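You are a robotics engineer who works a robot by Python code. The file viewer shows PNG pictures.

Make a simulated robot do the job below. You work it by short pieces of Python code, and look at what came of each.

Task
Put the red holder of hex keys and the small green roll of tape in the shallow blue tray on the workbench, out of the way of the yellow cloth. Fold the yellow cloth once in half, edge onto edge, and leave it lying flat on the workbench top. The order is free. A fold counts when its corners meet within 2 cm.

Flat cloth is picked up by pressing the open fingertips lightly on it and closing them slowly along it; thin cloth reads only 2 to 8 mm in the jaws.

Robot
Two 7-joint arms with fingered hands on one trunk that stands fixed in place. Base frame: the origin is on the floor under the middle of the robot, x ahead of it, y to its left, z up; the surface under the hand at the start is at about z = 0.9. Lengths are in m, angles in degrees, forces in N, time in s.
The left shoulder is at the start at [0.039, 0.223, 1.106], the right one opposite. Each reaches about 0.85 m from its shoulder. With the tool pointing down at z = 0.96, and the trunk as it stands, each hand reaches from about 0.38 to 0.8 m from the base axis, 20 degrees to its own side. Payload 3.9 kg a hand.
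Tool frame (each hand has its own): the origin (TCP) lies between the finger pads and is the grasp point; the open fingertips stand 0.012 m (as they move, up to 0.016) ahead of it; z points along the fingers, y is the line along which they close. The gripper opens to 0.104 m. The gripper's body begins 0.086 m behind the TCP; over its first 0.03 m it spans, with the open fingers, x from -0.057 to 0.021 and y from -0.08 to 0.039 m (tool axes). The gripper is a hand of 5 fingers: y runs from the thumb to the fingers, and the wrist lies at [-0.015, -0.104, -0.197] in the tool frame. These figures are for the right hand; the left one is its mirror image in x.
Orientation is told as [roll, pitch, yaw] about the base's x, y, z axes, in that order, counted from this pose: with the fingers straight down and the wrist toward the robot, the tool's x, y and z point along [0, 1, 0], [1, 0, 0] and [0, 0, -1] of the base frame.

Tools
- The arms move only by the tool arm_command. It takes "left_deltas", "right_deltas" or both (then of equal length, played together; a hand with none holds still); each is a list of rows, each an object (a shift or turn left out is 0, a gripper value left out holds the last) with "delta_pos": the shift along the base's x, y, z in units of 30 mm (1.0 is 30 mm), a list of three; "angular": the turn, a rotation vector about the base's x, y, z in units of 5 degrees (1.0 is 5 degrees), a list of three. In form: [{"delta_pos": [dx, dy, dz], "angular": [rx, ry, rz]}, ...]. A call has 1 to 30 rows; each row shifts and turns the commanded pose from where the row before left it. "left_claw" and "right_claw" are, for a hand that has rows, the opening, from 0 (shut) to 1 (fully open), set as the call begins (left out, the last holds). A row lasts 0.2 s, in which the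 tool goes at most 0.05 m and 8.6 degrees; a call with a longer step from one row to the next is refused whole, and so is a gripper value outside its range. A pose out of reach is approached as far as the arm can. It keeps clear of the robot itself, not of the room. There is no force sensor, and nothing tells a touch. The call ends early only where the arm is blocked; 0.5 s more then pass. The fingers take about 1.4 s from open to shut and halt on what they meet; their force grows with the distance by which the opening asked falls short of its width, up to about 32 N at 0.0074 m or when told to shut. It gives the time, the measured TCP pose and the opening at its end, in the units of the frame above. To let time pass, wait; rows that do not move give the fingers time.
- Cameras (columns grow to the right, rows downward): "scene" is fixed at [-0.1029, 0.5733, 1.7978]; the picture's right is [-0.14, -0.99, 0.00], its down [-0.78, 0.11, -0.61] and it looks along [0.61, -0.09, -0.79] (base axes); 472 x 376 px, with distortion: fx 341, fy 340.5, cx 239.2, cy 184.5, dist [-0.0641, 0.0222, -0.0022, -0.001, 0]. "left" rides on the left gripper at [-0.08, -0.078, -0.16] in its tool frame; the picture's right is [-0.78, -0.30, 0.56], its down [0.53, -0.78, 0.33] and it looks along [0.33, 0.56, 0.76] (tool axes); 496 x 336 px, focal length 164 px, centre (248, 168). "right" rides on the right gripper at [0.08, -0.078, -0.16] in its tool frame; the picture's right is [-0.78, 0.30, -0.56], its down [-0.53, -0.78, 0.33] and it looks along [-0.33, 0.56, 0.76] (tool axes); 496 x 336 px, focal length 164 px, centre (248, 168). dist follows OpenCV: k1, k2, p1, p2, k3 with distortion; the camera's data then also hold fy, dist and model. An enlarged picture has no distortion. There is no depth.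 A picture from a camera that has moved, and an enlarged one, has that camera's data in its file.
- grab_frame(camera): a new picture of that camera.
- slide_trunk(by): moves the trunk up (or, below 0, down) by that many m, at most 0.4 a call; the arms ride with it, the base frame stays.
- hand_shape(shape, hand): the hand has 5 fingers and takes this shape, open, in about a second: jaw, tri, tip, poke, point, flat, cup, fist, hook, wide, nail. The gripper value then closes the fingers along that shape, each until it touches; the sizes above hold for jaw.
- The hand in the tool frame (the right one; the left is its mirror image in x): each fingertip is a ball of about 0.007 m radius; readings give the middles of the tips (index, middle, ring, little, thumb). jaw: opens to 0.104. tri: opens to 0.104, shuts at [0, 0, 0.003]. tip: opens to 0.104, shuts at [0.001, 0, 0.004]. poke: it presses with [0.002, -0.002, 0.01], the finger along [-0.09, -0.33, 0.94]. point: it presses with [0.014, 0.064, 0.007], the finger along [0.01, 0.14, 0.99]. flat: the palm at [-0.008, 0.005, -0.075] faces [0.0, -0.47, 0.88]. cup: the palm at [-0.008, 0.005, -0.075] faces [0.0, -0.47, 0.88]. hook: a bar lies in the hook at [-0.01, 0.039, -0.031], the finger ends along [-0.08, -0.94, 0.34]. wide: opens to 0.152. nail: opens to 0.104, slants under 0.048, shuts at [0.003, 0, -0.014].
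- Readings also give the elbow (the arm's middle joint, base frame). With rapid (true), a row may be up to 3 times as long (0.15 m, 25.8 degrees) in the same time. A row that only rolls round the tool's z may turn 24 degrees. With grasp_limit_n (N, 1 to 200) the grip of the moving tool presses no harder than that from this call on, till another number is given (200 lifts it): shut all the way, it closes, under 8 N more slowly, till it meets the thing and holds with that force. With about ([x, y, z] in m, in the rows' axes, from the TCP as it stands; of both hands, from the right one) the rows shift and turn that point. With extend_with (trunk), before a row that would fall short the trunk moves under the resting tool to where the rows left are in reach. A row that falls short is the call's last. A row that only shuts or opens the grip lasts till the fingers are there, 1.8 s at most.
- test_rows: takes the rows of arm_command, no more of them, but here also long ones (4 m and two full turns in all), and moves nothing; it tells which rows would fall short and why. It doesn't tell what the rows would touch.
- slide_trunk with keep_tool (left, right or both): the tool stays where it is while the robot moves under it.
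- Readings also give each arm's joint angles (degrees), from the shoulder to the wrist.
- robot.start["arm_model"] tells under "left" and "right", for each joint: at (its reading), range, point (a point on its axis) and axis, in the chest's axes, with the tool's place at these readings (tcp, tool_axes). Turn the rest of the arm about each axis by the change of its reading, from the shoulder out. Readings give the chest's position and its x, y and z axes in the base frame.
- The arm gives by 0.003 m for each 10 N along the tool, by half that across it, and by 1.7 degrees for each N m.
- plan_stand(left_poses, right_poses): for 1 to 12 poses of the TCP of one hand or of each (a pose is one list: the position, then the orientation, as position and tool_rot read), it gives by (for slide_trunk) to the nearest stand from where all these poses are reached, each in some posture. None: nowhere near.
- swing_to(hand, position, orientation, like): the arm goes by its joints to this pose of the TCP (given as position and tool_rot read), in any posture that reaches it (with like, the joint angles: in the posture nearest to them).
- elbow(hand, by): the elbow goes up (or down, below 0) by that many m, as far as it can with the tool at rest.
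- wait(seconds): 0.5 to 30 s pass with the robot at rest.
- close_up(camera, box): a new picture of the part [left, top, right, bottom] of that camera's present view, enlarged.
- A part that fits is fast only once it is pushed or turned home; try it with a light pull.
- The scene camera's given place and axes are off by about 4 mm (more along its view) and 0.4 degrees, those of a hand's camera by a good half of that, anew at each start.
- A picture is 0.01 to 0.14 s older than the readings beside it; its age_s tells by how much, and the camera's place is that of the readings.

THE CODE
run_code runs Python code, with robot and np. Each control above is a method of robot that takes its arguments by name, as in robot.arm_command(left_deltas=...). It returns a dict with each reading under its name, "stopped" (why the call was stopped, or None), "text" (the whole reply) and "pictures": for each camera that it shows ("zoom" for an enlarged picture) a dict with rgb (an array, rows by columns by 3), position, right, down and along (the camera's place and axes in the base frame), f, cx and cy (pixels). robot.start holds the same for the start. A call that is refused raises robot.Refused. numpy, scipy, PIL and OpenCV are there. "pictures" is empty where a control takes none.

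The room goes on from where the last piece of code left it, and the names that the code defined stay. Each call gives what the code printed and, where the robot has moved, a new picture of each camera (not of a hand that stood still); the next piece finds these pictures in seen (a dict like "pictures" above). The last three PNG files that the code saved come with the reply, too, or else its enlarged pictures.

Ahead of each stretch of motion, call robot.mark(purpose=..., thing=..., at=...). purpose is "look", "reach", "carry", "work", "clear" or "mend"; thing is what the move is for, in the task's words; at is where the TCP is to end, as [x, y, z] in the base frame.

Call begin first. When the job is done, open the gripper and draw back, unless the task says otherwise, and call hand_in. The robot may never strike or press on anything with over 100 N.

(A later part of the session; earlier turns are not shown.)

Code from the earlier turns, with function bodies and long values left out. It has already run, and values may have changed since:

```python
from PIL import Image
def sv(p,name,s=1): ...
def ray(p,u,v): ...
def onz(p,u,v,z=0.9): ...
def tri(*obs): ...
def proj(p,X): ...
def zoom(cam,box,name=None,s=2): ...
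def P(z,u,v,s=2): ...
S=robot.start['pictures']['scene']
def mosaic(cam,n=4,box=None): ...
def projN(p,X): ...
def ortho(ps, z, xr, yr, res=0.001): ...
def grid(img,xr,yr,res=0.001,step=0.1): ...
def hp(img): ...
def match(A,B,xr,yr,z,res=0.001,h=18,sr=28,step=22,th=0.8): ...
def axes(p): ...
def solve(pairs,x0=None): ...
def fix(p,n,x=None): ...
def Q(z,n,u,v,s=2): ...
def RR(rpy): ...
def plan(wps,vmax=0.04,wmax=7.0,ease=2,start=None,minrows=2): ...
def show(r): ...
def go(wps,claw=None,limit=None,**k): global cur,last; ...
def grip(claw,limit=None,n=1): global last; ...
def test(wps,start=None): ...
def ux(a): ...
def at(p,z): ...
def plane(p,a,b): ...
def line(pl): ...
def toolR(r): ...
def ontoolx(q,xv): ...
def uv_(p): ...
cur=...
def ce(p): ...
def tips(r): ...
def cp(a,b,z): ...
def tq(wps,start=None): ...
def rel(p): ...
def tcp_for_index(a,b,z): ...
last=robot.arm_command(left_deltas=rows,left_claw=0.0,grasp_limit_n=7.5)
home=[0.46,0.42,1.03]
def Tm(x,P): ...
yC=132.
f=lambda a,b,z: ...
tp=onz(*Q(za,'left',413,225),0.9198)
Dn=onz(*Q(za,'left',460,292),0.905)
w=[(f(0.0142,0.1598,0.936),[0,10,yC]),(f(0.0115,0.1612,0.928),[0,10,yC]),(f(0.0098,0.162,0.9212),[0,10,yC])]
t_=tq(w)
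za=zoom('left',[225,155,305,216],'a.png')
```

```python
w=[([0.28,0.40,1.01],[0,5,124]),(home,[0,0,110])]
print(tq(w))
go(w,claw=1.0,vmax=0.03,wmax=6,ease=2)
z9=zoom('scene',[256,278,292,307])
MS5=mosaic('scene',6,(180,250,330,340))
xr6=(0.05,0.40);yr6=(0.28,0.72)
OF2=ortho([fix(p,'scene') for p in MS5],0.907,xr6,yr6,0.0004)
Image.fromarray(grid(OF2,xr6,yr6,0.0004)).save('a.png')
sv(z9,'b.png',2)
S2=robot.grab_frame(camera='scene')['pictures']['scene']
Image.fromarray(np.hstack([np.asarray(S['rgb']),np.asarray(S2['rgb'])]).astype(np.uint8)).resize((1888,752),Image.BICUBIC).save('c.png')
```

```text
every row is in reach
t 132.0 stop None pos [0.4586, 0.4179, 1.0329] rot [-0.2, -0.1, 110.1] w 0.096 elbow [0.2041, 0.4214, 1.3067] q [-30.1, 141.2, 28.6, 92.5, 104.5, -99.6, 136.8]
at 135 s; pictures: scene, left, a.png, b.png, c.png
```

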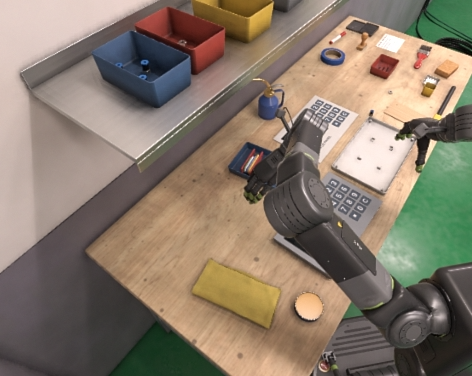

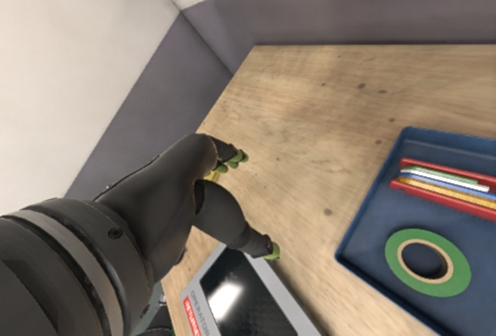

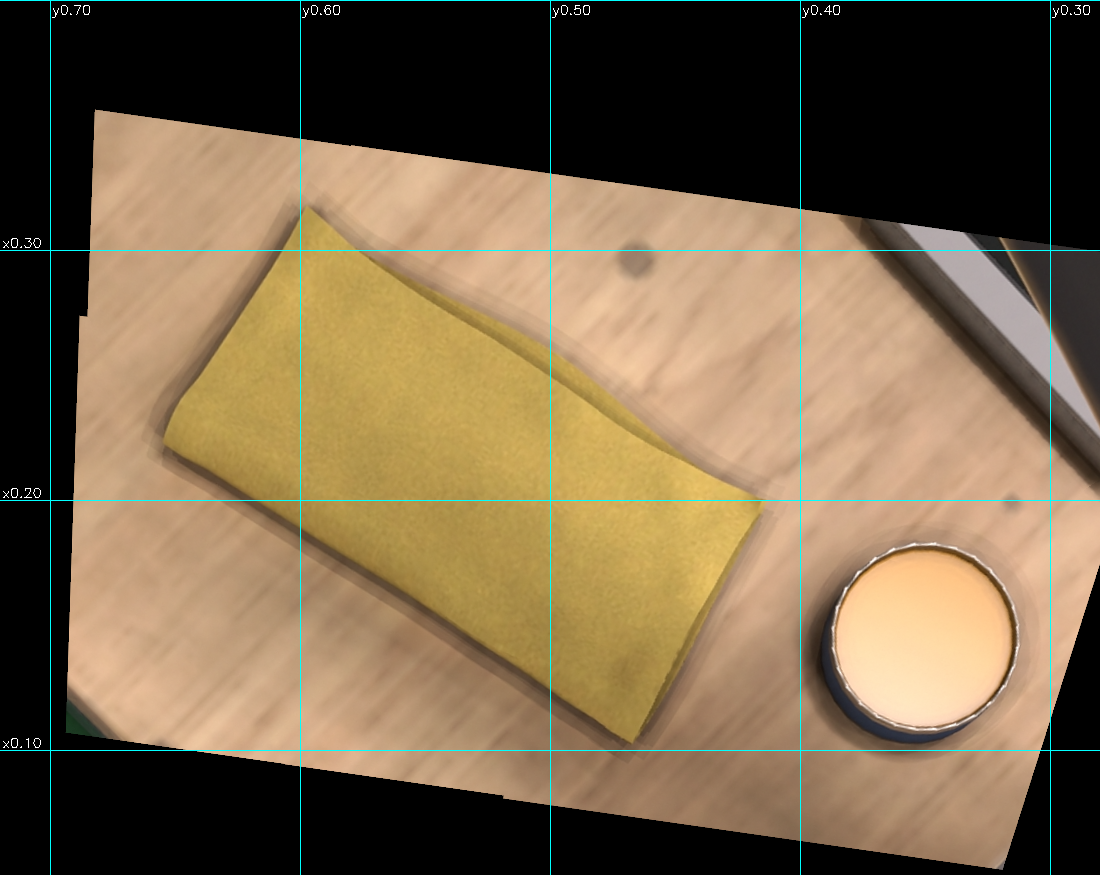

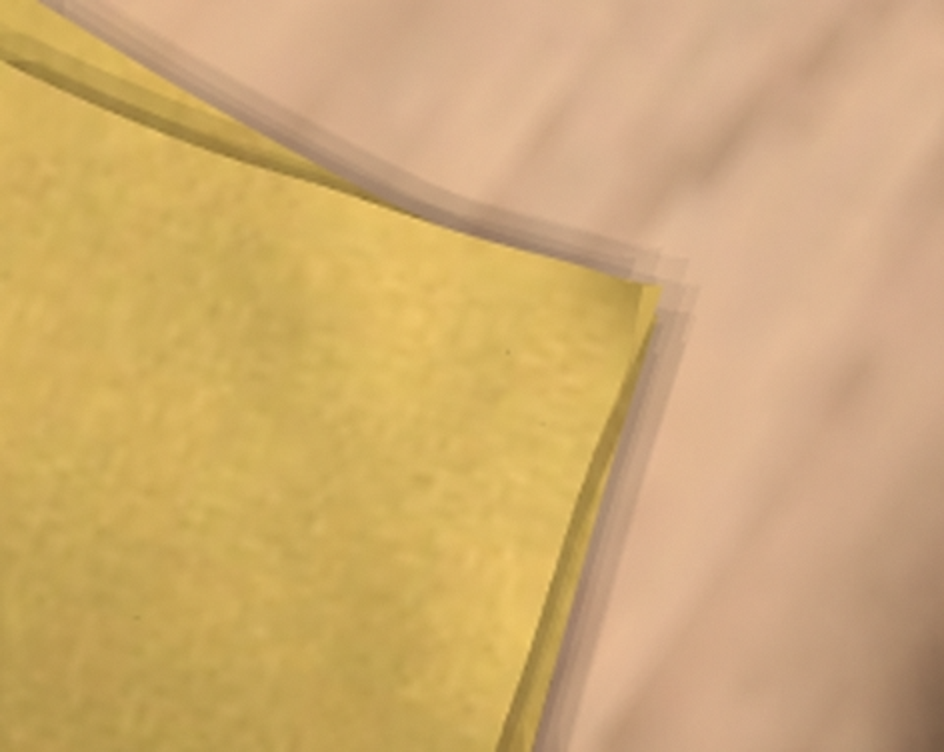

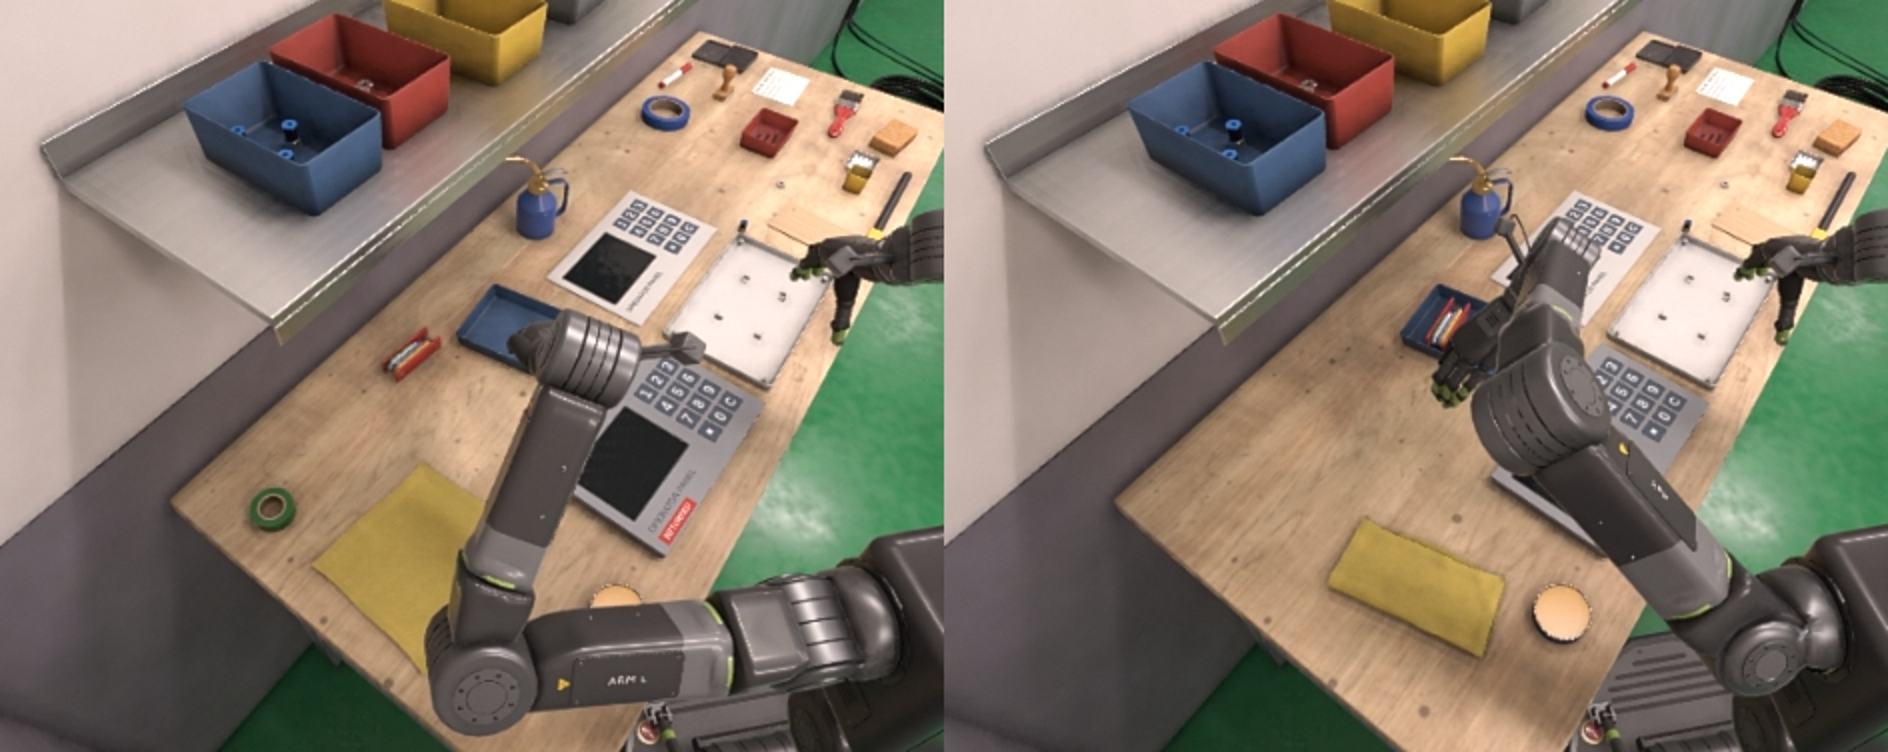

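```python
x1,r1=tri(Q(za,'left',433,222),Q(z9,'scene',642,285));D2=onz(*Q(za,'left',468,259),0.9055)
print(ce(x1),r1,ce(D2),'gap',np.linalg.norm(x1-D2))
print('far side lengths',np.hypot(305-164,206-445)*0.0004,'near',np.hypot(763-634,502-742)*0.0004)
```

```text
[0.0099 0.1623 0.9158] [7.381914137186222e-06, 7.381914137161939e-06] [0.0067 0.1637 0.9055] gap 0.010843542528661996
far side lengths 0.11099693689467291 near 0.10898880676473159
at 135 s; pictures: none, as the robot has not moved
```

Request:
hand_in()

```text
Handed in.
```

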